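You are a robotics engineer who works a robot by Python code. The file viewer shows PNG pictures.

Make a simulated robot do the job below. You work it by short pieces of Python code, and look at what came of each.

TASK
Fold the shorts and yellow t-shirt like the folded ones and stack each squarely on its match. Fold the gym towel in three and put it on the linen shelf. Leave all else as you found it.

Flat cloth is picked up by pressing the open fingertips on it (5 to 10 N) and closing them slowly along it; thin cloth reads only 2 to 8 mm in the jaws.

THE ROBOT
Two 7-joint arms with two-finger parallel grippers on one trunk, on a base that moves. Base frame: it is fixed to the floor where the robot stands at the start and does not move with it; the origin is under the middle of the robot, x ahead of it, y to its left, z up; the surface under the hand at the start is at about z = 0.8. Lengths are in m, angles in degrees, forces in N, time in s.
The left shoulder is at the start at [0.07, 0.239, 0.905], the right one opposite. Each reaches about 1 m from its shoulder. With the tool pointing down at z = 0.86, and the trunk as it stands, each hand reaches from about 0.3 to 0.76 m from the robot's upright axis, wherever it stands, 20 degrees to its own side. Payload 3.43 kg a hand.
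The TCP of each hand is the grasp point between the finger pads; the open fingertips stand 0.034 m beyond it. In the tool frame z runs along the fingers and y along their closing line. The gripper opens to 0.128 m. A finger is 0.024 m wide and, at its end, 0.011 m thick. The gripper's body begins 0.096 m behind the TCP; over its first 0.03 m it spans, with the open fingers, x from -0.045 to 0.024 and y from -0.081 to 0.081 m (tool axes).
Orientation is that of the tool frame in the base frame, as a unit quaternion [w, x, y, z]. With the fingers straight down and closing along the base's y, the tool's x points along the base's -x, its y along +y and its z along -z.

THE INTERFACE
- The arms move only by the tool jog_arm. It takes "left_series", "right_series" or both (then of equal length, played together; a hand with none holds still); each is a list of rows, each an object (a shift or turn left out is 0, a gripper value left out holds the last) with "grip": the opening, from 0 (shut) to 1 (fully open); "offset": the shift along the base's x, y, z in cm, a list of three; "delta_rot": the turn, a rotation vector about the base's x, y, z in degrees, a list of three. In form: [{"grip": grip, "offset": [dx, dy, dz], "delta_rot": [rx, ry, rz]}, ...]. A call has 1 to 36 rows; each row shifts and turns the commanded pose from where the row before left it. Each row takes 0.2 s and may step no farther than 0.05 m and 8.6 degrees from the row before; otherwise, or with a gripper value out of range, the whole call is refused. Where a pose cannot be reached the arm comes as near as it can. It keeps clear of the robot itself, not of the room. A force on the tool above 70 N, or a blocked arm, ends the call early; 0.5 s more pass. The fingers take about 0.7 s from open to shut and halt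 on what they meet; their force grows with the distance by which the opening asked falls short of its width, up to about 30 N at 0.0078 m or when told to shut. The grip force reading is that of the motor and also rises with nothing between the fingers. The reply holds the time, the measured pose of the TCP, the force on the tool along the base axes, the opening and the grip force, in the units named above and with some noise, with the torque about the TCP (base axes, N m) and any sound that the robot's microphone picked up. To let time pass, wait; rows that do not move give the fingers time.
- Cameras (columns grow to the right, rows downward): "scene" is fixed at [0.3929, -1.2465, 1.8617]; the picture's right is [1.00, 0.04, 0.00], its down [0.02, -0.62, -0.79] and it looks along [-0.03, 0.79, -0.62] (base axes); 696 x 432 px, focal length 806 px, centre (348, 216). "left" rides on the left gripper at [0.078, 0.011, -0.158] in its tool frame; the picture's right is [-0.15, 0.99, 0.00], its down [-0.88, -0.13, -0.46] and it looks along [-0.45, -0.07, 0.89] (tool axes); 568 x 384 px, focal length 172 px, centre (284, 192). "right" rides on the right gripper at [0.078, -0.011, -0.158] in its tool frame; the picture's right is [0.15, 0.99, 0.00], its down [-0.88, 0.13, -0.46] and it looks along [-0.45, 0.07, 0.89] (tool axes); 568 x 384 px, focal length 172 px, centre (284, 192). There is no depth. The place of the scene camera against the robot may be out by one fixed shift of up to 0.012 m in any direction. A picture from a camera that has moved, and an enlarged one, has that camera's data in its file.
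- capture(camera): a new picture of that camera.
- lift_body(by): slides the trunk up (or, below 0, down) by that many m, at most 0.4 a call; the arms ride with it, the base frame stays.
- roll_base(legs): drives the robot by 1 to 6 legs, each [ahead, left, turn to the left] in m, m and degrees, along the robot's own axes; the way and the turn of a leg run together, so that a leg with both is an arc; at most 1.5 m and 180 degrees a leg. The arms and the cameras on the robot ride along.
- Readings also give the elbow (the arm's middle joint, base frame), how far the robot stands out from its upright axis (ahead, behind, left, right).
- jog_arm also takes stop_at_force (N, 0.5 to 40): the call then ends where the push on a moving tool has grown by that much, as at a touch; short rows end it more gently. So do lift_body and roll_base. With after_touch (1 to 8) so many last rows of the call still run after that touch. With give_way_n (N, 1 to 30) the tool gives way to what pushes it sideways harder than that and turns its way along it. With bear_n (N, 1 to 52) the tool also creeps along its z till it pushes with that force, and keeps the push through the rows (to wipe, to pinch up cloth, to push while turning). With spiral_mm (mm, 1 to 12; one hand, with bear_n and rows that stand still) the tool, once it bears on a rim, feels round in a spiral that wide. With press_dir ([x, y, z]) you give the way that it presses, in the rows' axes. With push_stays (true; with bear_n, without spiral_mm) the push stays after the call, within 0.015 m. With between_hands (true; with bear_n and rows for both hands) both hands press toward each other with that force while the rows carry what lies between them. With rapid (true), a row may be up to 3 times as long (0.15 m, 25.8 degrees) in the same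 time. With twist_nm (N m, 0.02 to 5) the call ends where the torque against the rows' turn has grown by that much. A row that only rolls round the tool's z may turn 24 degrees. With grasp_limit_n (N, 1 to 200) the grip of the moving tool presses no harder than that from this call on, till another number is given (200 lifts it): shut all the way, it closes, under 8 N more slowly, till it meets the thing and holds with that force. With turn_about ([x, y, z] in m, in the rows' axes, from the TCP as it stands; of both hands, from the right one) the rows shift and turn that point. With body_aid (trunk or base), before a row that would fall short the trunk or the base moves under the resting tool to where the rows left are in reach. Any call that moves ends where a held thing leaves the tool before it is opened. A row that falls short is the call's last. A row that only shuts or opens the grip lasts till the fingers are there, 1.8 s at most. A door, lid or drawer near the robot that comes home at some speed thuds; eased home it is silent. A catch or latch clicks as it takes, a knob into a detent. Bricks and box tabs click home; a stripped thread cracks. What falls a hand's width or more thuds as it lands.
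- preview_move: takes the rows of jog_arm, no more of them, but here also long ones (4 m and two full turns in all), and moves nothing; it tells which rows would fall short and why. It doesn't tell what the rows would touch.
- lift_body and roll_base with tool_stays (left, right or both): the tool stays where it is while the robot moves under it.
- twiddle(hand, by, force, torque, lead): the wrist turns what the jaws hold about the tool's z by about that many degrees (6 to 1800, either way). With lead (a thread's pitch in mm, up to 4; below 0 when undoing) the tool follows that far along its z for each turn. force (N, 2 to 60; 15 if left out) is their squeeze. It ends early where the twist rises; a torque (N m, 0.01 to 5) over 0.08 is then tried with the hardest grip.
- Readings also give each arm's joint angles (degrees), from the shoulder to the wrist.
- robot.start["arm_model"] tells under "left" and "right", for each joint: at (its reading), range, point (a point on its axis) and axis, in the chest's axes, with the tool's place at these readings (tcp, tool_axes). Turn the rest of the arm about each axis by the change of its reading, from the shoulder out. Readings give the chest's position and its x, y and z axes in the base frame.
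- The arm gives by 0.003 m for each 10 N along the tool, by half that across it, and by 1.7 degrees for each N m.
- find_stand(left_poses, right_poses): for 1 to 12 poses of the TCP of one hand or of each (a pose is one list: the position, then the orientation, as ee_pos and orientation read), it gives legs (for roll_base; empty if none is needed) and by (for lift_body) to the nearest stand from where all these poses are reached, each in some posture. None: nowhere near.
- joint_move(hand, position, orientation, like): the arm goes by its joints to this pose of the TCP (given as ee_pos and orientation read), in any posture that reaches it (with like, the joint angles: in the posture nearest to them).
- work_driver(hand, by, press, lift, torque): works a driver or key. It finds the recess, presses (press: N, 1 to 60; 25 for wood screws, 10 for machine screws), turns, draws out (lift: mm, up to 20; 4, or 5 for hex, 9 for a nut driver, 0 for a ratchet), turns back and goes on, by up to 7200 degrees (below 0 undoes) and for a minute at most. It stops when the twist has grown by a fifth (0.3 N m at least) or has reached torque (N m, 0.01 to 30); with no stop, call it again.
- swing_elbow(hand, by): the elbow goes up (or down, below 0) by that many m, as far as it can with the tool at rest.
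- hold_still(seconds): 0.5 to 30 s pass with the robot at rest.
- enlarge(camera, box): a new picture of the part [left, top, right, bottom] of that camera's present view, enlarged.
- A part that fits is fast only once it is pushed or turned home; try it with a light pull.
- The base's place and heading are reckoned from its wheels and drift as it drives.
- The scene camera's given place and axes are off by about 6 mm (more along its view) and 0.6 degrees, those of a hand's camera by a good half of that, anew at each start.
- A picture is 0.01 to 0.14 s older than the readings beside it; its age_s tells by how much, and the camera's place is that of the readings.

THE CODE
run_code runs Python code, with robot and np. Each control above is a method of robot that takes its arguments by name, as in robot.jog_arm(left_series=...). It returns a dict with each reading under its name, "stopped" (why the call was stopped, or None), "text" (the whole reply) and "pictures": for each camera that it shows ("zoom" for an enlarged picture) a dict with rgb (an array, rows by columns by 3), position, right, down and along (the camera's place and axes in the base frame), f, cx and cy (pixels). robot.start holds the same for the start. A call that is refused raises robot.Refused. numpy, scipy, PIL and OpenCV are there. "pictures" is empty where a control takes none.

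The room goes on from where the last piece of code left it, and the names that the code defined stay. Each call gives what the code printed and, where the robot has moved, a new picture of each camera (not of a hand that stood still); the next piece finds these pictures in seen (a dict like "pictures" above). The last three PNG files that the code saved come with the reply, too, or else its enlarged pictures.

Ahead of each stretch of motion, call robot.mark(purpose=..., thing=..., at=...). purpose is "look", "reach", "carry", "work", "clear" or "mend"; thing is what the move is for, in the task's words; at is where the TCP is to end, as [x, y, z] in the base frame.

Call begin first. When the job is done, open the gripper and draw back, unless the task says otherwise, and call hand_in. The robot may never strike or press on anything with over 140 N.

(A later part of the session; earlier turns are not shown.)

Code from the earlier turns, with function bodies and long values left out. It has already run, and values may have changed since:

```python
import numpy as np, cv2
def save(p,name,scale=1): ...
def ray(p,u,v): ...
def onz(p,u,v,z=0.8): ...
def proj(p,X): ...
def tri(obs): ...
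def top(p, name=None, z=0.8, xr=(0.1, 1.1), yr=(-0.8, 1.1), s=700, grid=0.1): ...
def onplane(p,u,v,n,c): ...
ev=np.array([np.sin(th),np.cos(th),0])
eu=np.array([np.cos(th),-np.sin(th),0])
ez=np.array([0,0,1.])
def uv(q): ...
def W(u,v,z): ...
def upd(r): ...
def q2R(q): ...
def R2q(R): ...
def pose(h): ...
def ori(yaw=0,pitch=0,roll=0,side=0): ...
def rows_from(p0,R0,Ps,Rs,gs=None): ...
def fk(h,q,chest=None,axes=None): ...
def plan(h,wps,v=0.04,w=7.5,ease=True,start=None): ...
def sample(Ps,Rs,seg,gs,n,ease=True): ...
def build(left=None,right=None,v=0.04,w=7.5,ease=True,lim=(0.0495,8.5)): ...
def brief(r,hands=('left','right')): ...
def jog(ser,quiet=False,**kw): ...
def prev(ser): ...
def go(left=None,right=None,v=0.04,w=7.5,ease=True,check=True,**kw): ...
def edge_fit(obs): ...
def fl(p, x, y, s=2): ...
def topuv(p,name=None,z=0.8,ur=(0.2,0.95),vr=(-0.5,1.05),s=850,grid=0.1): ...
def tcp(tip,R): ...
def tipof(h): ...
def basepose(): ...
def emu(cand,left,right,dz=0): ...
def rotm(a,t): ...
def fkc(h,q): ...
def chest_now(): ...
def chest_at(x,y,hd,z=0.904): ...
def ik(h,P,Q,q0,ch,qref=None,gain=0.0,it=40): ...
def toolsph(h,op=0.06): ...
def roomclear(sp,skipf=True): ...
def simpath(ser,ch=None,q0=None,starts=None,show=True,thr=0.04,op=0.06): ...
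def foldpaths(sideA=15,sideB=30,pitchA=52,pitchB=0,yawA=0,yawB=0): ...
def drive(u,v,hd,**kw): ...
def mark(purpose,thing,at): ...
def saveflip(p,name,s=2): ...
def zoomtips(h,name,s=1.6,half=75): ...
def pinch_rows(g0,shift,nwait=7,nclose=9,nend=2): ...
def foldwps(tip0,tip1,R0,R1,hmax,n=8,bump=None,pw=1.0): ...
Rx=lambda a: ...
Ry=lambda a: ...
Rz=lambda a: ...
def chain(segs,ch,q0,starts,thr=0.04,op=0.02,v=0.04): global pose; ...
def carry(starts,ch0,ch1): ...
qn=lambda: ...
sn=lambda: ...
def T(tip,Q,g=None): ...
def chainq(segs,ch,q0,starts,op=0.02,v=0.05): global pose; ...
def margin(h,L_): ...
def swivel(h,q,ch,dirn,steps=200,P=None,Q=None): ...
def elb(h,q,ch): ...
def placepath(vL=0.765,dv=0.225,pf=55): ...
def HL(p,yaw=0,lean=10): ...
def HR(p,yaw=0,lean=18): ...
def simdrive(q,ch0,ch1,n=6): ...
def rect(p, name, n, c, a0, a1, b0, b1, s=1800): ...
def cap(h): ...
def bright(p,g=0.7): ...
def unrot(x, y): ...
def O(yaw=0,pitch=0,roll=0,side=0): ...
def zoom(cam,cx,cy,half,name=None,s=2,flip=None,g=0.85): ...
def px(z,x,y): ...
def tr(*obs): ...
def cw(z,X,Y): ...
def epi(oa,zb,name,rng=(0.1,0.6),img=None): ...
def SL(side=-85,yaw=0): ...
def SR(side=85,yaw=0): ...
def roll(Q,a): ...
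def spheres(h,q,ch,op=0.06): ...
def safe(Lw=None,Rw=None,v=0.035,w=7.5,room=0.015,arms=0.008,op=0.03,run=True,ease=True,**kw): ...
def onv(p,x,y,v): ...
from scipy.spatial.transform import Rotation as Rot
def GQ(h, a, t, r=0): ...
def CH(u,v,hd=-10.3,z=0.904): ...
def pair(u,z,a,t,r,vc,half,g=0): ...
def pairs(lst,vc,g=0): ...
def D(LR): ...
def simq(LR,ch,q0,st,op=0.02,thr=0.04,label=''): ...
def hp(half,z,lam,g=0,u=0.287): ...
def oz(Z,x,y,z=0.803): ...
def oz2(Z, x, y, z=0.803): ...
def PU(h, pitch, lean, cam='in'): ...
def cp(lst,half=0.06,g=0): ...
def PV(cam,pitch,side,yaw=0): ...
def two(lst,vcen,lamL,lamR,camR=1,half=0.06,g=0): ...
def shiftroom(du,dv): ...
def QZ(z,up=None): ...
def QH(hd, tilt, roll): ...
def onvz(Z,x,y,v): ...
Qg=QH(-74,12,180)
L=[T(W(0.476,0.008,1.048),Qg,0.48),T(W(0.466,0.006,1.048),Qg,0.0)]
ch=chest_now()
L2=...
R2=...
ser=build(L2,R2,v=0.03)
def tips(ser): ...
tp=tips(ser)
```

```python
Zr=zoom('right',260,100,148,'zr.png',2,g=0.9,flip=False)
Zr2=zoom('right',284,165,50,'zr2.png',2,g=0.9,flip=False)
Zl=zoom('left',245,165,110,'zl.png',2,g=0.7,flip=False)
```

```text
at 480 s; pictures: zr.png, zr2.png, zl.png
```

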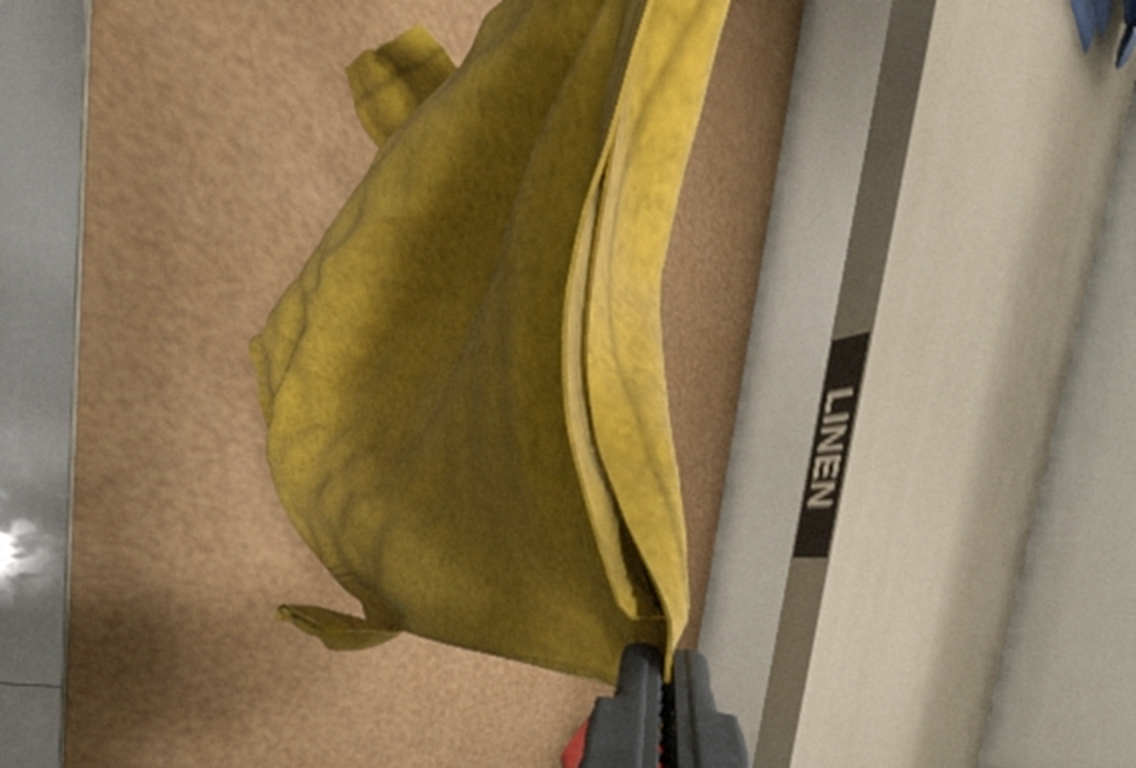

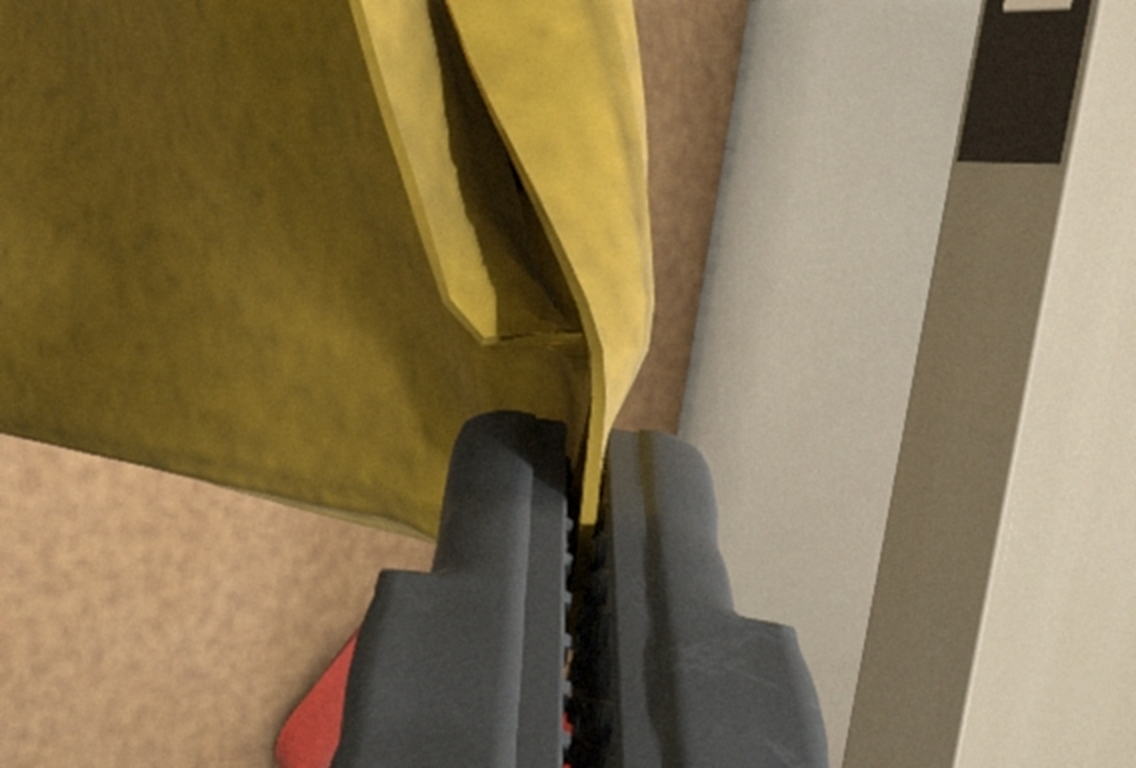

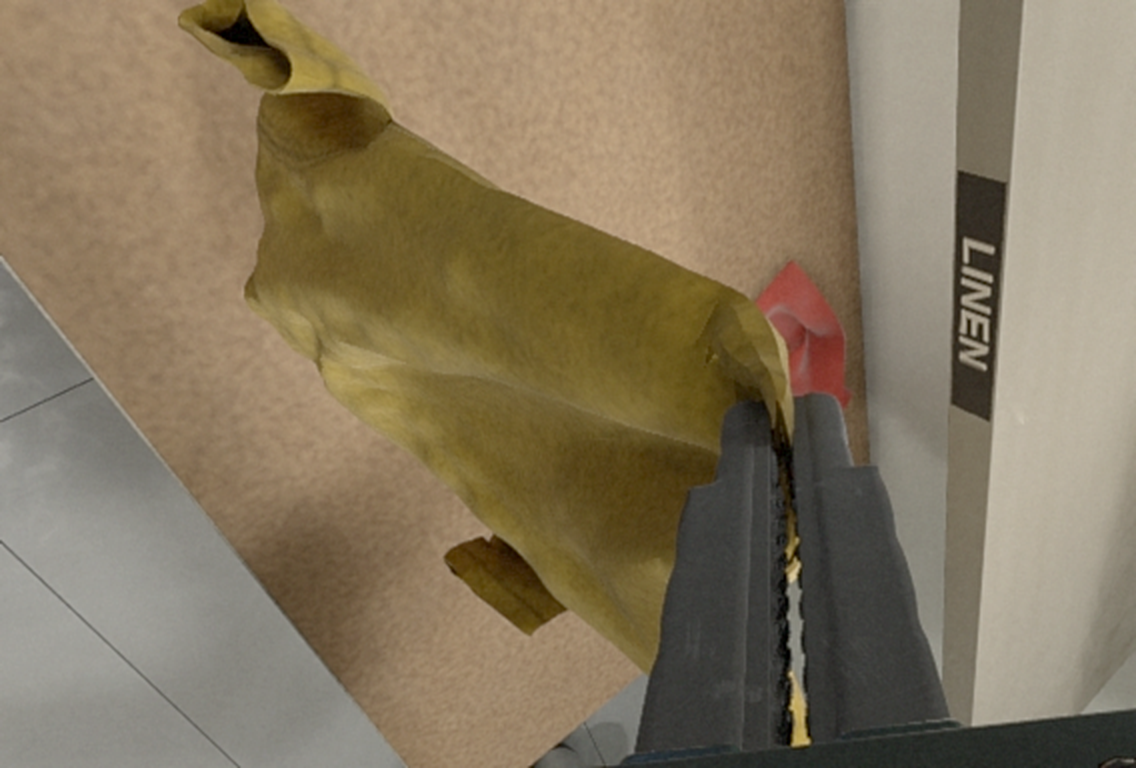

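```python
ch0=chest_now()
hf=0.142
LA,RA=two([(0.30,1.265,30,0.085),(0.245,1.25,22,0.05)],0,-18,18,1,hf)
q1,s1=simq((LA,RA),ch0,qn(),sn(),label='A')
ch1=CH(-0.25,0.06,-10.3,0.906)
s2=carry(s1,ch0,ch1)
print({h:uv(s2[h][0]).round(3) for h in s2})
LD,RD=two([(0.27,0.97,22),(0.37,0.91,28),(0.48,0.87,35),(0.58,0.85,38)],0.15,-12,12,1,hf)
q3,s3=simq((LD,RD),ch1,q1,s2,label='D')
ch2=CH(-0.14,0.06,-10.3,0.906)
s4=carry(s3,ch1,ch2)
LE,RE=two([(0.70,0.815,32)],0.15,-8,8,1,hf)
q5,s5=simq((LE,RE),ch2,q3,s4,label='E')
```

```text
A | l n4 e0.000 mg(12, 1) j7 q[158, 57, -109, 116, -50, 83, 147] el[-0.11, 0.53, 1.35] | r n4 e0.000 mg(29, 1) j9 q[141, 35, -88, 114, -57, 79, -8] el[0.19, -0.47, 1.41] arms0.22 {}
{'left': array([0.175, 0.31 , 1.07 ]), 'right': array([0.178, 0.005, 1.07 ])}
D | l n10 e0.000 mg(14, 1) j9 q[120, 37, -118, 82, -82, 48, 131] el[0.04, 0.55, 1.07] | r n10 e0.000 mg(30, 4) j9 q[113, 21, -105, 79, -94, 57, -31] el[0.25, -0.27, 1.06] arms0.21 {}
Traceback (most recent call last):
  File "code169", line 9, in two
    L.append(T(W(u,vv+half,z),PV(1,p,lamL),g));R.append(T(W(u,vv-half,z),PV(camR,p,lamR),g))
                              ~~^^^^^^^^^^
  File "code158", line 2, in PV
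    base=O(yaw=-90*cam)   # cam=+1: camera toward +v
  File "code77", line 2, in O
    def O(yaw=0,pitch=0,roll=0,side=0): return ori(yaw-10.3,pitch,roll,side)
                                               ~~~^^^^^^^^^^^^^^^^^^^^^^^^^^
  File "code6", line 17, in ori
    return Rot.from_euler('z',yaw,degrees=True)*Rot.from_euler('y',-pitch,degrees=True)*Rot.from_euler('x',side,degrees=True)*Rot.from_euler('z',roll,degrees=True)*RD
           ~~~~~~~~~~~~~~~~~~~~~~~~~~~~~~~~~~~~~~~~~~~~~~~~~~~~~~~~~~~~~~~~~~~~~~~~~~~~~~~~~~~~~~~~~~~~~~~~~~~~~~~~~~~~~~~~~~~~~~~~~~~~~~~~~~~~~~~~~~~~~~~~~~~~~~~~^~~
TypeError: Argument 'other' has incorrect type (expected scipy.spatial.transform._rotation.Rotation, got list)
at 480 s; pictures: none, as the robot has not moved
```

```python
RD=Rot.from_matrix(np.diag([-1.,1.,-1.]))
import types
used=set()
def names(co):
    s=set(co.co_names)
    for c in co.co_consts:
        if isinstance(c,types.CodeType): s|=names(c)
    return s
gl=globals()
for k,f in list(gl.items()):
    if isinstance(f,types.FunctionType):
        for n in names(f.__code__):
            if n in gl and not isinstance(gl[n],(types.FunctionType,types.ModuleType)): used.add(n)
print(sorted(used))
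print((PV(1,42,18).inv()*pose('right')[1]).magnitude())
```

```text
['AM', 'GR', 'MOD', 'PIC', 'PchipInterpolator', 'RD', 'ROOM', 'ROOM0', 'Rot', 'Ruv', 'ST', 'Slerp', 'eu', 'ev', 'ez', 'r_', 'robot', 'vh', 'vm']
0.003935429247978384
at 480 s; pictures: none, as the robot has not moved
```

```python
Le,Re=two([(0.70,0.815,32)],0.15,-8,8,1,hf)
q5,s5=simq((Le,Re),ch2,q3,s4,label='E')
mark('carry','yellow t-shirt',LA[-1][0])
r=safe(LA,RA,v=0.025)
Zr=zoom('right',260,100,148,'zr.png',2,g=0.9,flip=False)
```

```text
E | l n1 e0.000 mg(28, 3) j0 q[117, 32, -119, 76, -78, 53, 129] el[0.18, 0.54, 1.07] | r n1 e0.000 mg(40, 2) j0 q[110, 17, -106, 71, -90, 61, -35] el[0.37, -0.21, 1.05] arms0.18 {}
clear: {} arms 0.217 0 ikerr {'left': np.float64(0.0), 'right': np.float64(0.0)}
  end q left [ 158.   57. -109.  116.  -50.   83.  147.]
  end q right [141.  35. -88. 114. -57.  79.  -8.]
rows 7 margins {'left': (12, 1), 'right': (29, 1)}
t 482.0 stopped: None
  left [0.2645, 0.1576, 1.2801] uv [0.232 0.202 1.28 ] F [0.1, 0.1, -0.2] open 0.0032 gf 8.6 elb [0.088, 0.532, 1.344] q [154.9, 57.9, -104.1, 116.2, -51.1, 84.9, 149.1]
  right [0.211, -0.1421, 1.2795] uv [ 0.233 -0.102  1.28 ] F [0.3, 0.7, -1.4] open 0.0026 gf 28.8 elb [0.008, -0.511, 1.409] q [141.6, 34.4, -87.2, 114.5, -57.2, 79.1, -7.8]
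   left joints allow a turn about the tool's z of [340.0, -30.0];   right joints allow a turn about the tool's z of [200.0, -180.0];   trunk travel left (down, up) [-0.597, 0.343];   robot x, y, heading [-0.2046, -0.0048, -10.8];   chest position [-0.1994, -0.0086, 1.1164];   stops so far 1;
at 482 s; pictures: scene, right, left, zr.png
```

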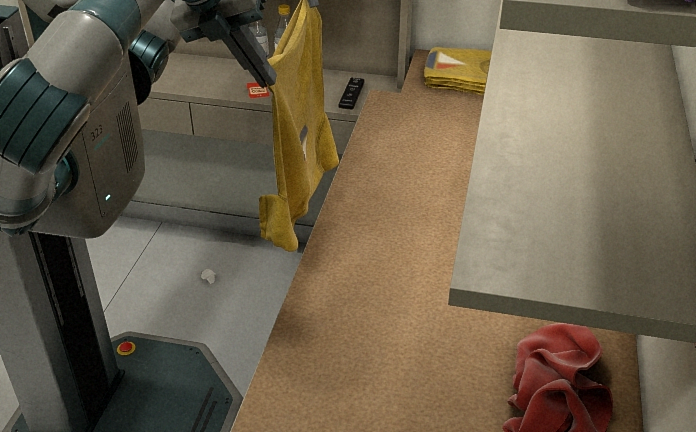

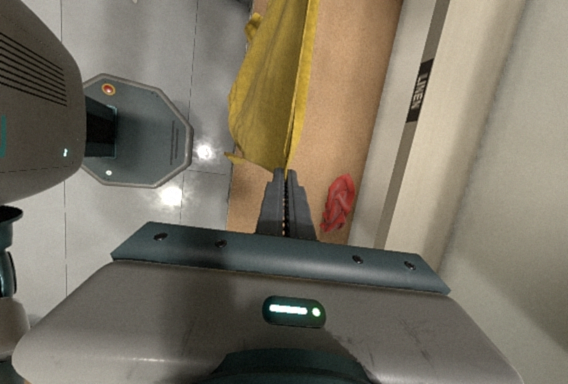

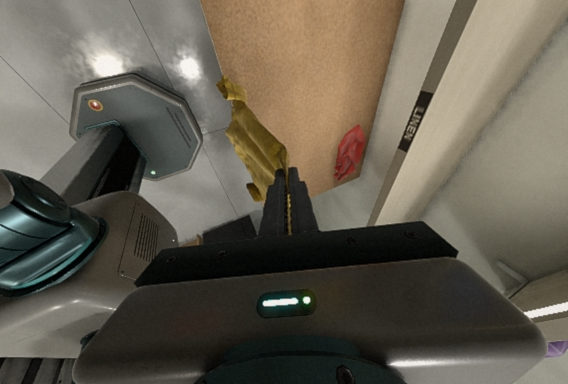

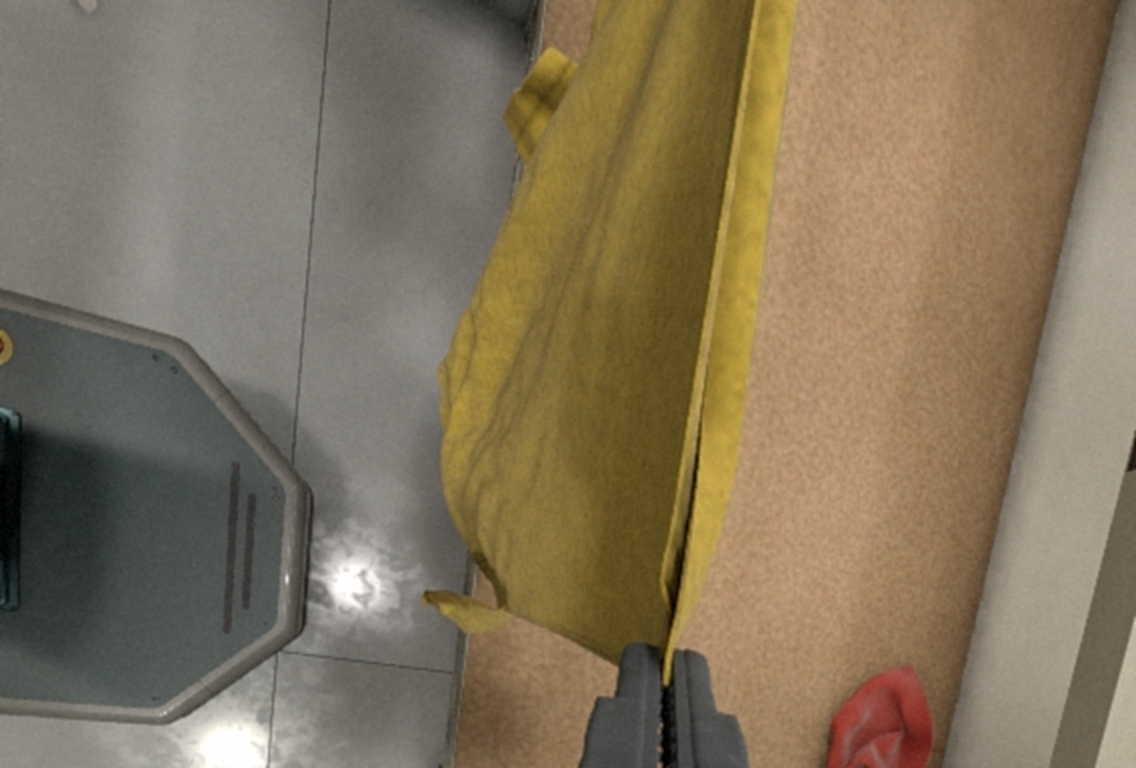

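```python
mark('carry','yellow t-shirt',W(0.19,0.15,1.07))
drive(-0.25,0.06,-10.3)
r=upd(robot.lift_body(by=-0.21));brief(r)
print(uv(tipof('left')),uv(tipof('right')))
Zs=zoom('scene',300,230,170,'zs.png',2,g=0.8)
```

```text
t 484.4 stopped: None
  left [0.2325, 0.2683, 1.2806] uv [0.181 0.306 1.281] F [0.2, 0.1, -0.6] open 0.0032 gf 8.7 elb [0.054, 0.641, 1.344] q [154.8, 57.8, -104.1, 115.9, -50.8, 85.1, 149.0]
  right [0.181, -0.0318, 1.2798] uv [0.184 0.001 1.28 ] F [-0.2, 0.3, -1.4] open 0.0026 gf 28.3 elb [-0.02, -0.402, 1.409] q [141.6, 34.4, -87.2, 114.5, -57.2, 79.1, -7.8]
   trunk travel left (down, up) [-0.597, 0.343];   robot x, y, heading [-0.2342, 0.0976, -10.2];   chest position [-0.2305, 0.0992, 1.1164];   stops so far 1;
base uv [-0.248  0.054  0.   ]
t 487.6 stopped: None
  left [0.2324, 0.2681, 1.0712] uv [0.181 0.305 1.071] F [-0.2, -0.1, -0.1] open 0.0032 gf 8.7 elb [0.054, 0.641, 1.135] q [154.8, 57.7, -104.2, 115.8, -50.8, 85.1, 148.9]
  right [0.1807, -0.0314, 1.0702] uv [0.183 0.001 1.07 ] F [-0.2, 0.2, -1.6] open 0.0026 gf 28.5 elb [-0.02, -0.401, 1.2] q [141.6, 34.3, -87.3, 114.4, -57.2, 79.1, -7.8]
   trunk travel left (down, up) [-0.387, 0.553];   robot x, y, heading [-0.2342, 0.0976, -10.2];   chest position [-0.2312, 0.0992, 0.9065];   stops so far 1;
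[0.193 0.295 1.041] [0.195 0.012 1.04 ]
at 488 s; pictures: scene, right, left, zs.png
```

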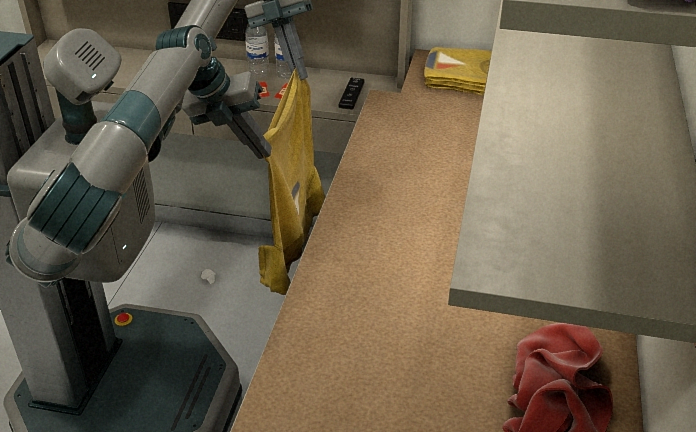

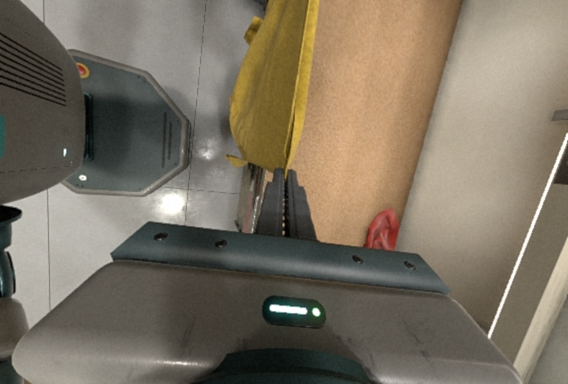

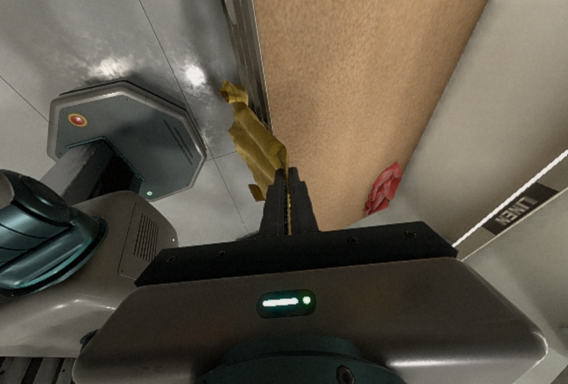

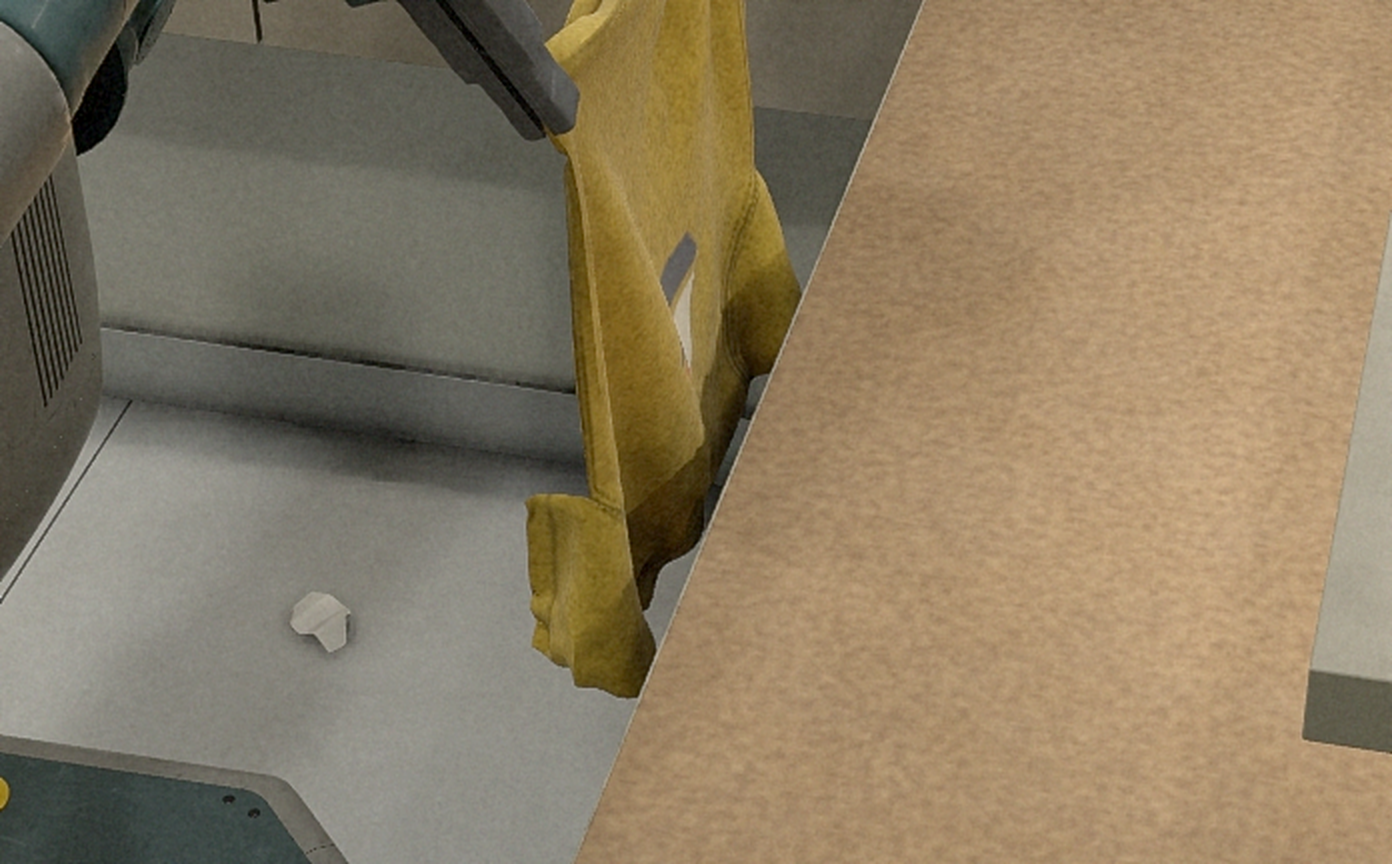

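```python
hf=0.145
La,Ra=two([(0.215,0.95,16),(0.27,0.885,16),(0.37,0.86,25),(0.48,0.85,33),(0.58,0.845,36)],0.153,-12,12,1,hf)
mark('work','yellow t-shirt',La[-1][0])
r=safe(La,Ra,v=0.03)
Zs=zoom('scene',370,240,150,'zs.png',2,g=0.8)
```

```text
clear: {} arms 0.212 16 ikerr {'left': np.float64(0.0), 'right': np.float64(0.0)}
  end q left [ 118.   38. -114.   82.  -82.   52.  129.]
  end q right [ 113.   21. -105.   79.  -92.   58.  -32.]
rows 18 margins {'left': (16, 1), 'right': (25, 4)}
t 493.0 stopped: None
  left [0.6064, 0.2003, 0.8704] uv [0.561 0.305 0.87 ] F [-0.5, -0.3, 0.2] open 0.0032 gf 9.1 elb [0.234, 0.508, 1.059] q [117.7, 39.1, -113.0, 82.7, -83.1, 53.0, 129.9]
  right [0.5527, -0.0991, 0.8709] uv [0.562 0.001 0.871] F [0.0, 0.3, -1.7] open 0.0026 gf 28.1 elb [0.146, -0.34, 1.06] q [112.9, 21.1, -104.7, 79.4, -92.5, 58.4, -31.0]
   left joints allow a turn about the tool's z of [300.0, -40.0];   right joints allow a turn about the tool's z of [200.0, -140.0];   trunk travel left (down, up) [-0.387, 0.553];   robot x, y, heading [-0.2342, 0.0976, -10.2];   chest position [-0.2292, 0.0989, 0.9071];   stops so far 1;
at 493 s; pictures: scene, right, left, zs.png
```

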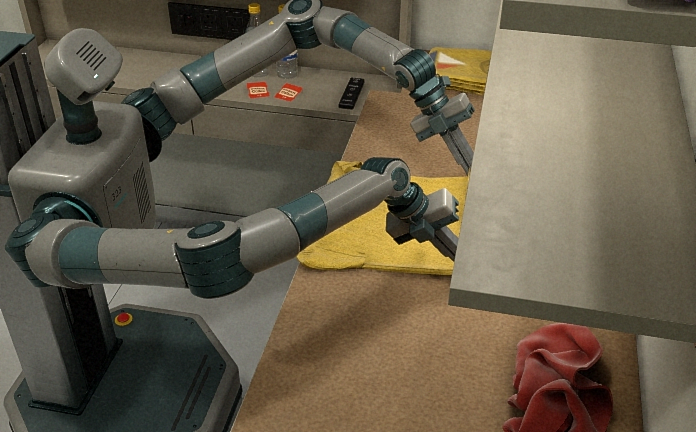

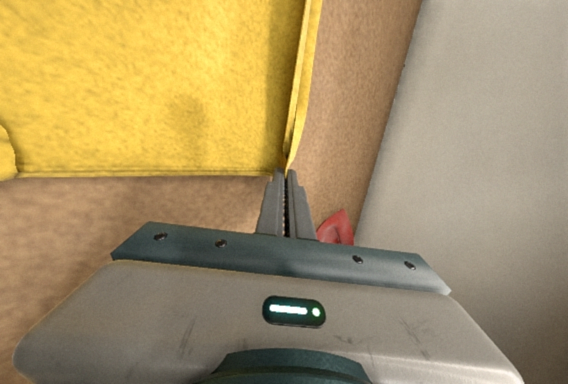

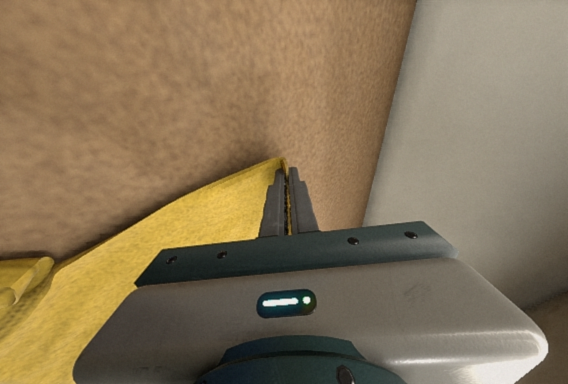

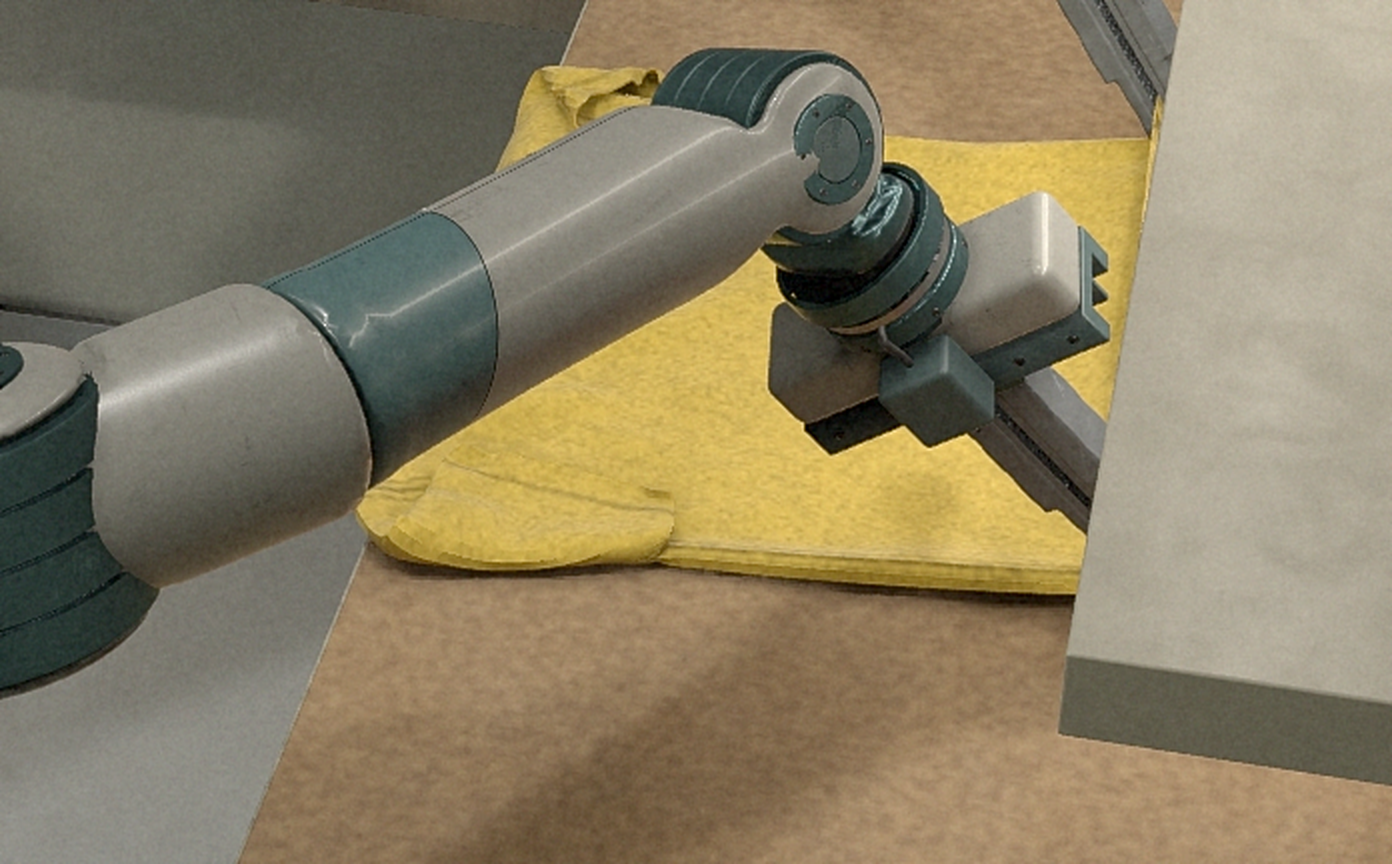

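```python
mark('work','yellow t-shirt',W(0.69,0.15,0.84))
drive(-0.14,0.06,-10.3)
c=(uv(tipof('left'))[1]+uv(tipof('right'))[1])/2;print(uv(tipof('left')),uv(tipof('right')))
La,Ra=two([(0.697,0.818,28)],c,-6,6,1,hf)
r=safe(La,Ra,v=0.02)
Zs=zoom('scene',380,240,150,'zs.png',2,g=0.8)
```

```text
t 494.8 stopped: None
  left [0.7127, 0.1848, 0.8699] uv [0.668 0.309 0.87 ] F [-0.1, 0.1, 0.6] open 0.0032 gf 9.1 elb [0.341, 0.494, 1.059] q [117.7, 39.1, -113.0, 82.8, -83.1, 53.0, 130.0]
  right [0.658, -0.1141, 0.8701] uv [0.668 0.005 0.87 ] F [0.6, -0.1, -1.7] open 0.0026 gf 28.0 elb [0.251, -0.354, 1.059] q [112.9, 21.1, -104.7, 79.5, -92.5, 58.4, -31.0]
   trunk travel left (down, up) [-0.388, 0.552];   robot x, y, heading [-0.1301, 0.0841, -10.2];   chest position [-0.1229, 0.086, 0.907];   stops so far 1;
base uv [-0.143  0.059  0.   ]
[0.688 0.302 0.843] [0.687 0.012 0.843]
clear: {('left', 'shelf'): (0.033, 'row', 1, 'sph', 27), ('right', 'shelf'): (0.033, 'row', 1, 'sph', 27)} arms 0.171 1 ikerr {'left': np.float64(0.0), 'right': np.float64(0.0)}
  end q left [ 115.   31. -114.   72.  -79.   61.  128.]
  end q right [ 111.   15. -106.   67.  -86.   66.  -38.]
rows 2 margins {'left': (33, 3), 'right': (38, 2)}
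t 495.9 stopped: None
  left [0.7244, 0.1787, 0.8486] uv [0.681 0.305 0.849] F [-0.3, -0.1, 0.0] open 0.0032 gf 8.8 elb [0.362, 0.446, 1.062] q [116.1, 32.2, -114.3, 73.4, -79.2, 61.5, 128.1]
  right [0.6714, -0.1134, 0.8483] uv [0.681 0.008 0.848] F [0.5, 0.1, -0.5] open 0.0026 gf 28.4 elb [0.275, -0.31, 1.052] q [111.1, 14.5, -105.3, 67.7, -86.4, 66.6, -37.3]
   left joints allow a turn about the tool's z of [300.0, -50.0];   right joints allow a turn about the tool's z of [210.0, -130.0];   trunk travel left (down, up) [-0.388, 0.552];   robot x, y, heading [-0.1299, 0.0841, -10.1];   chest position [-0.1231, 0.0859, 0.9071];   stops so far 1;
at 496 s; pictures: scene, right, left, zs.png
```

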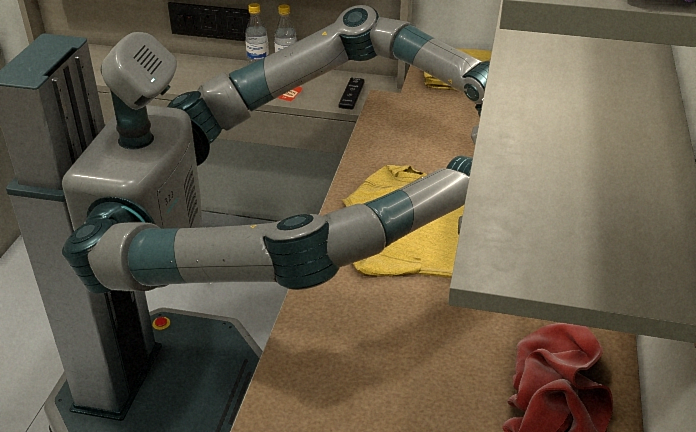

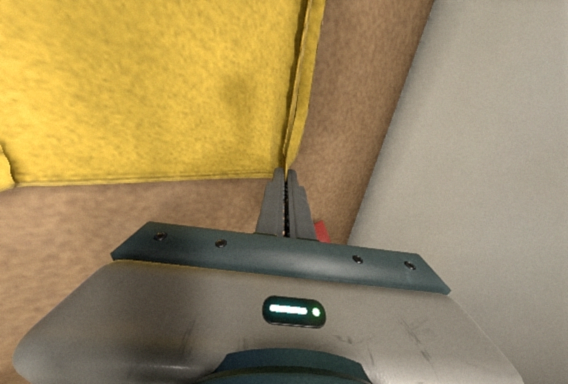

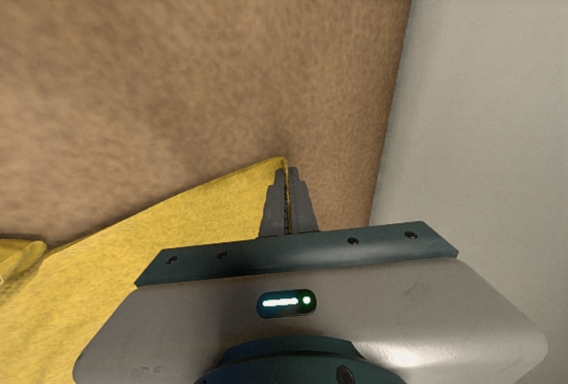

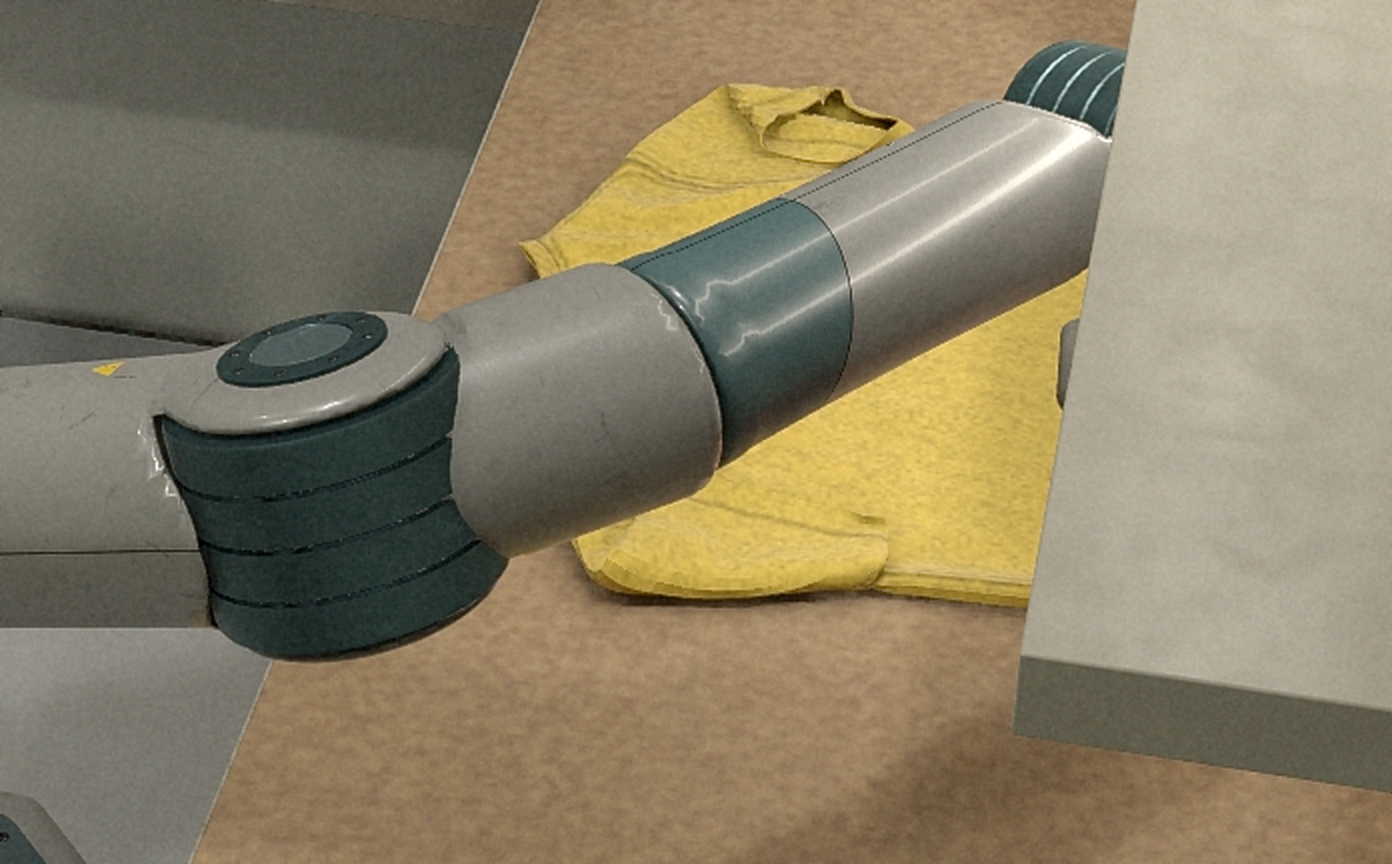

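```python
La,Ra=two([(0.703,0.820,28),(0.725,0.822,28),(0.745,0.826,31)],c,-6,6,1,hf,g=0.16)
La2,Ra2=two([(0.745,0.85,38),(0.70,0.88,45)],c,-10,10,1,hf+0.01,g=0.25)
mark('clear','yellow t-shirt',La2[-1][0])
ser=build(La+La2,Ra+Ra2,v=0.018,ease=False)
print(prev(ser));o=simpath(ser,op=0.03)
for k in ser: ser[k]=[{'grip':0.16}]+[dict(x,grip=max(x.get('grip',0.16),0.16)) for x in ser[k]]
if min([x[0] for x in o[1].values()])>0.012: r=jog(ser)
```

```text
every row is in reach
clear: {('left', 'shelf'): (0.024, 'row', 5, 'sph', 27), ('right', 'shelf'): (0.025, 'row', 5, 'sph', 27)} arms 0.171 2 ikerr {'left': np.float64(0.0), 'right': np.float64(0.0)}
  end q left [ 120.   40. -115.   86.  -93.   47.  137.]
  end q right [ 116.   23. -108.   84. -102.   55.  -24.]
t 498.7 stopped: None
  left [0.7224, 0.1926, 0.9026] uv [0.676 0.319 0.903] F [0.5, 1.0, 1.1] open 0.0317 gf 0.0 elb [0.329, 0.506, 1.072] q [120.8, 40.7, -115.0, 87.2, -93.3, 48.0, 137.9]
  right [0.665, -0.1243, 0.9032] uv [ 0.677 -0.003  0.903] F [1.1, -1.3, -2.0] open 0.0317 gf 0.0 elb [0.238, -0.36, 1.08] q [116.2, 22.2, -107.5, 83.7, -101.3, 54.9, -24.6]
   left joints allow a turn about the tool's z of [300.0, -30.0];   right joints allow a turn about the tool's z of [200.0, -140.0];   trunk travel left (down, up) [-0.388, 0.552];   robot x, y, heading [-0.1299, 0.0841, -10.2];   chest position [-0.1232, 0.086, 0.9079];   stops so far 1;
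at 499 s; pictures: scene, right, left
```

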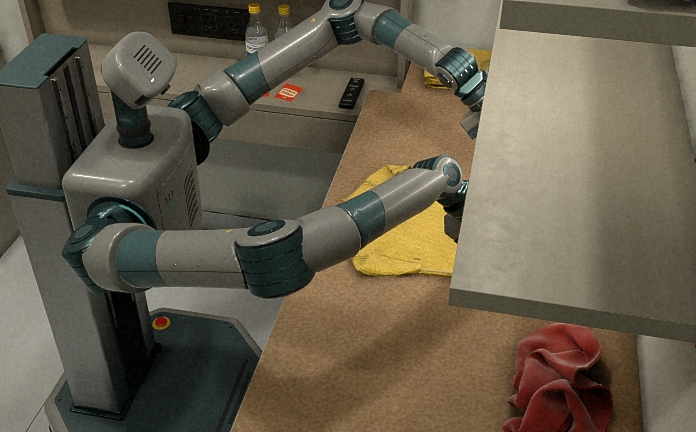

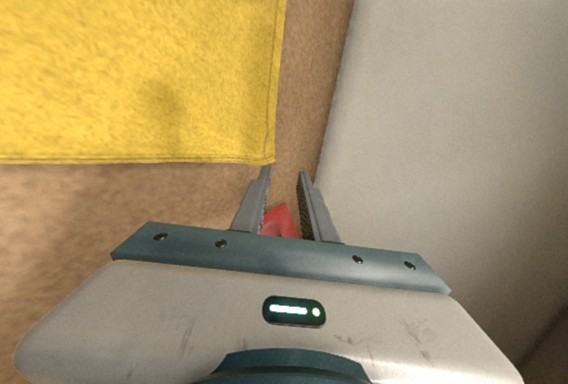

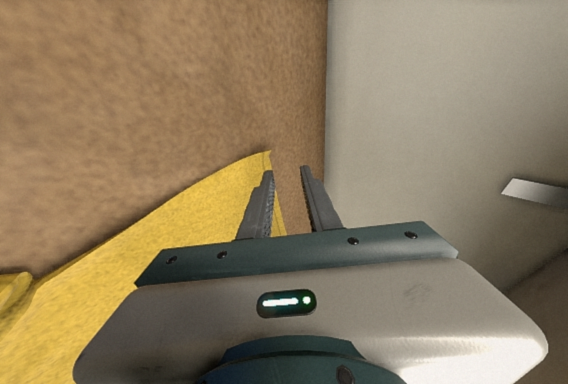

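```python
pr,pl,ps=seen['right'],seen['left'],seen['scene']
print('R hem corner',onz(pr,274,162,0.803),'R side',onz(pr,10,163,0.803),onz(pr,140,161,0.803),'hem',onz(pr,286,5,0.803))
print('L hem corner',onz(pl,270,151,0.803),'L side',onz(pl,160,208,0.803),onz(pl,40,276,0.803))
```

```text
R hem corner [ 0.743 -0.128  0.803] R side [ 0.5   -0.088  0.803] [ 0.568 -0.098  0.803] hem [0.766 0.076 0.803]
L hem corner [0.791 0.173 0.803] L side [0.627 0.206 0.803] [0.532 0.22  0.803]
at 499 s; pictures: none, as the robot has not moved
```

```python
def oz(p,x,y,z=0.803): return uv(onz(p,x,y,z)).round(3)
print('R hem corner',oz(pr,274,162),'R side',oz(pr,10,163),oz(pr,140,161),'hem',oz(pr,286,5))
print('L hem corner',oz(pl,270,151),'L side',oz(pl,160,208),oz(pl,40,276))
for nm,(x,y) in dict(Lsleeve=(727,86),Lcuff=(838,90),Lsh=(632,150),Lcol=(522,245),Rsh=(578,545),Rsl=(700,597),Rarm=(885,585)).items(): print(nm,oz2(Zs,x,y,0.806))
ch=chest_now()
def sidefold(side,uh,us,vh0,vs0,vh1,vs1,arc=0.055):
    pass
La=[T(W(0.73,0.31,0.86),O(0,30,0,0),0.3),T(W(0.73,0.31,0.81),O(0,28,0,0),0.3)]
Ra=[T(W(0.55,0.12,0.93),O(-45,25,0,15),0.3),T(W(0.39,0.30,0.90),O(0,10,0,10),0.3),T(W(0.39,0.32,0.81),O(0,10,0,10),0.3)]
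q1,s1=simq((La,Ra),ch,qn(),sn(),label='reach')
La2=[T(W(0.73,0.24,0.865),O(0,34,0,0),0),T(W(0.73,0.17,0.82),O(0,30,0,0),0)]
Ra2=[T(W(0.39,0.24,0.865),O(0,10,0,10),0),T(W(0.39,0.17,0.82),O(0,10,0,10),0)]
q2,s2=simq((La2,Ra2),ch,q1,s1,label='fold')
Ra3=[T(W(0.55,0.03,0.90),O(0,30,0,0),0.3),T(W(0.73,0.0,0.86),O(0,30,0,0),0.3),T(W(0.73,0.0,0.81),O(0,28,0,0),0.3)]
La3=[T(W(0.60,0.2,0.90),O(0,30,0,-10),0.3),T(W(0.39,0.05,0.90),O(0,10,0,-10),0.3),T(W(0.39,0.0,0.81),O(0,10,0,-10),0.3)]
q3,s3=simq((La3,Ra3),ch,q2,s2,label='reach R')
Ra4=[T(W(0.73,0.07,0.865),O(0,34,0,0),0),T(W(0.73,0.14,0.82),O(0,30,0,0),0)]
La4=[T(W(0.39,0.07,0.865),O(0,10,0,-10),0),T(W(0.39,0.14,0.82),O(0,10,0,-10),0)]
q4,s4=simq((La4,Ra4),ch,q3,s3,label='fold R')
```

```text
R hem corner [0.754 0.007 0.803] R side [0.507 0.003 0.803] [0.576 0.006 0.803] hem [0.74  0.212 0.803]
L hem corner [0.747 0.312 0.803] L side [0.58  0.315 0.803] [0.484 0.311 0.803]
Lsleeve [0.362 0.362 0.806]
Lcuff [0.416 0.37  0.806]
Lsh [0.326 0.298 0.806]
Lcol [0.291 0.211 0.806]
Rsh [0.362 0.01  0.806]
Rsl [ 0.419 -0.011  0.806]
Rarm [0.493 0.013 0.806]
reach | l n19 e0.088 mg(0, 5) j32 q[75, 5, -6, 62, -164, 108, 172] el[0.28, 0.4, 0.83] | r n19 e0.000 mg(12, 2) j6 q[115, -11, -95, 80, -74, 75, -91] el[0.31, -0.01, 1.08] arms-0.06 {'l:table': (-0.051, 18, 35), 'l:shelf': (-0.007, 15, 27), 'r:shelf': (0.019, 5, 25)}
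fold | l n5 e0.148 mg(0, 5) j3 q[76, -5, -9, 60, -164, 105, 172] el[0.3, 0.32, 0.84] | r n5 e0.000 mg(15, 2) j7 q[117, 9, -95, 102, -74, 75, -89] el[0.35, -0.15, 1.1] arms-0.05 {'l:table': (-0.043, 4, 35), 'l:shelf': (-0.002, 1, 27)}
reach R | l n16 e0.501 mg(0, 2) j8 q[47, -23, -14, 121, -164, 115, 172] el[0.21, 0.17, 0.67] | r n16 e0.000 mg(32, 2) j8 q[107, 9, -104, 55, -90, 72, -133] el[0.37, -0.15, 1.03] arms0.00 {'l:table': (-0.08, 6, 35), 'l:shelf': (0.0, 2, 27), 'r:shelf': (-0.021, 10, 27)}
fold R | l n5 e0.488 mg(0, 2) j4 q[48, -18, -2, 135, -164, 115, 172] el[0.22, 0.22, 0.66] | r n5 e0.000 mg(13, 2) j9 q[106, -10, -103, 35, -90, 73, -133] el[0.34, -0.01, 1.02] arms0.04 {'l:table': (-0.08, 1, 35), 'r:shelf': (-0.002, 2, 27)}
at 499 s; pictures: none, as the robot has not moved
```

```python
def OA(pitch,side,yaw=0):  # closing along v, camera away from robot
    return Rot.from_rotvec(np.radians(yaw)*ez)*Rot.from_rotvec(-np.radians(pitch)*ev)*Rot.from_rotvec(np.radians(side)*eu)*O(yaw=180)
def ON(pitch,side,yaw=0):  # closing along v, camera toward robot
    return Rot.from_rotvec(np.radians(yaw)*ez)*Rot.from_rotvec(-np.radians(pitch)*ev)*Rot.from_rotvec(np.radians(side)*eu)*O()
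for nm,FR in (('Rnear',ON),('Raway',OA)):
    La=[T(W(0.72,0.31,0.86),OA(42,0),0.3),T(W(0.725,0.31,0.81),OA(42,0),0.3)]
    Ra=[T(W(0.55,0.12,0.92),PV(1,35,15,45 if FR is ON else -45),0.3),T(W(0.39,0.30,0.90),FR(10,10),0.3),T(W(0.39,0.32,0.81),FR(10,10),0.3)]
    q1,s1=simq((La,Ra),ch,qn(),sn(),label=nm+' reach')
    La2=[T(W(0.725,0.24,0.865),OA(42,0),0),T(W(0.725,0.17,0.82),OA(42,0),0)]
    Ra2=[T(W(0.39,0.24,0.865),FR(10,10),0),T(W(0.39,0.17,0.82),FR(10,10),0)]
    q2,s2=simq((La2,Ra2),ch,q1,s1,label='fold')
    Ra3=[T(W(0.39,0.10,0.88),FR(15,10),0.3),T(W(0.45,0.0,0.90),FR(30,0),0.3),T(W(0.725,0.0,0.86),FR(42,0),0.3),T(W(0.725,0.0,0.81),FR(42,0),0.3)]
    La3=[T(W(0.71,0.2,0.87),OA(42,0),0.3),T(W(0.55,0.25,0.90),OA(35,-10),0.3),T(W(0.39,0.05,0.90),OA(10,-10),0.3),T(W(0.39,0.0,0.81),OA(10,-10),0.3)]
    q3,s3=simq((La3,Ra3),ch,q2,s2,label='reach R')
    Ra4=[T(W(0.725,0.07,0.865),FR(42,0),0),T(W(0.725,0.14,0.82),FR(42,0),0)]
    La4=[T(W(0.39,0.07,0.865),OA(10,-10),0),T(W(0.39,0.14,0.82),OA(10,-10),0)]
    q4,s4=simq((La4,Ra4),ch,q3,s3,label='fold R')
```

```text
Rnear reach | l n19 e0.000 mg(25, 3) j6 q[117, 32, -122, 82, -100, 50, 57] el[0.18, 0.55, 1.07] | r n19 e0.000 mg(12, 2) j8 q[116, -11, -96, 80, -72, 74, -91] el[0.31, -0.01, 1.09] arms0.00 {'l:shelf': (0.029, 9, 27), 'r:shelf': (0.029, 7, 27)}
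fold | l n5 e0.000 mg(26, 3) j5 q[117, 17, -120, 78, -99, 54, 67] el[0.23, 0.45, 1.08] | r n5 e0.000 mg(15, 2) j7 q[118, 9, -96, 102, -73, 73, -90] el[0.34, -0.15, 1.11] arms0.00 {'l:shelf': (0.032, 2, 27)}
reach R | l n20 e0.000 mg(27, 3) j7 q[128, 12, -110, 107, -65, 60, 85] el[0.2, 0.41, 1.16] | r n20 e0.000 mg(30, 4) j8 q[110, 16, -109, 76, -107, 62, -112] el[0.37, -0.2, 1.04] arms0.02 {'l:shelf': (0.022, 5, 28), 'r:shelf': (0.026, 14, 27)}
fold R | l n5 e0.000 mg(27, 4) j5 q[130, 31, -113, 117, -67, 64, 77] el[0.14, 0.53, 1.14] | r n5 e0.000 mg(21, 2) j5 q[108, -2, -107, 59, -103, 65, -112] el[0.36, -0.07, 1.04] arms0.02 {'r:shelf': (0.032, 2, 27)}
Raway reach | l n21 e0.000 mg(25, 3) j5 q[117, 32, -122, 82, -100, 50, 57] el[0.18, 0.55, 1.07] | r n21 e0.000 mg(12, 2) j10 q[117, -11, -98, 80, -71, 73, 89] el[0.31, -0.01, 1.1] arms0.00 {'l:shelf': (0.029, 10, 27)}
fold | l n5 e0.000 mg(26, 3) j5 q[117, 17, -120, 78, -99, 54, 67] el[0.23, 0.45, 1.08] | r n5 e0.000 mg(15, 2) j7 q[119, 9, -98, 102, -72, 72, 90] el[0.34, -0.15, 1.11] arms0.01 {'l:shelf': (0.032, 2, 27)}
reach R | l n20 e0.000 mg(27, 3) j7 q[128, 12, -110, 107, -65, 60, 85] el[0.2, 0.41, 1.16] | r n20 e0.000 mg(30, 4) j8 q[111, 15, -111, 76, -106, 61, 69] el[0.37, -0.19, 1.05] arms0.02 {'l:shelf': (0.022, 5, 28), 'r:shelf': (0.026, 14, 27)}
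fold R | l n5 e0.000 mg(27, 4) j5 q[130, 31, -113, 117, -67, 64, 77] el[0.14, 0.53, 1.14] | r n5 e0.000 mg(21, 2) j5 q[109, -2, -109, 59, -102, 64, 68] el[0.35, -0.06, 1.04] arms0.02 {'r:shelf': (0.032, 2, 27)}
at 499 s; pictures: none, as the robot has not moved
```

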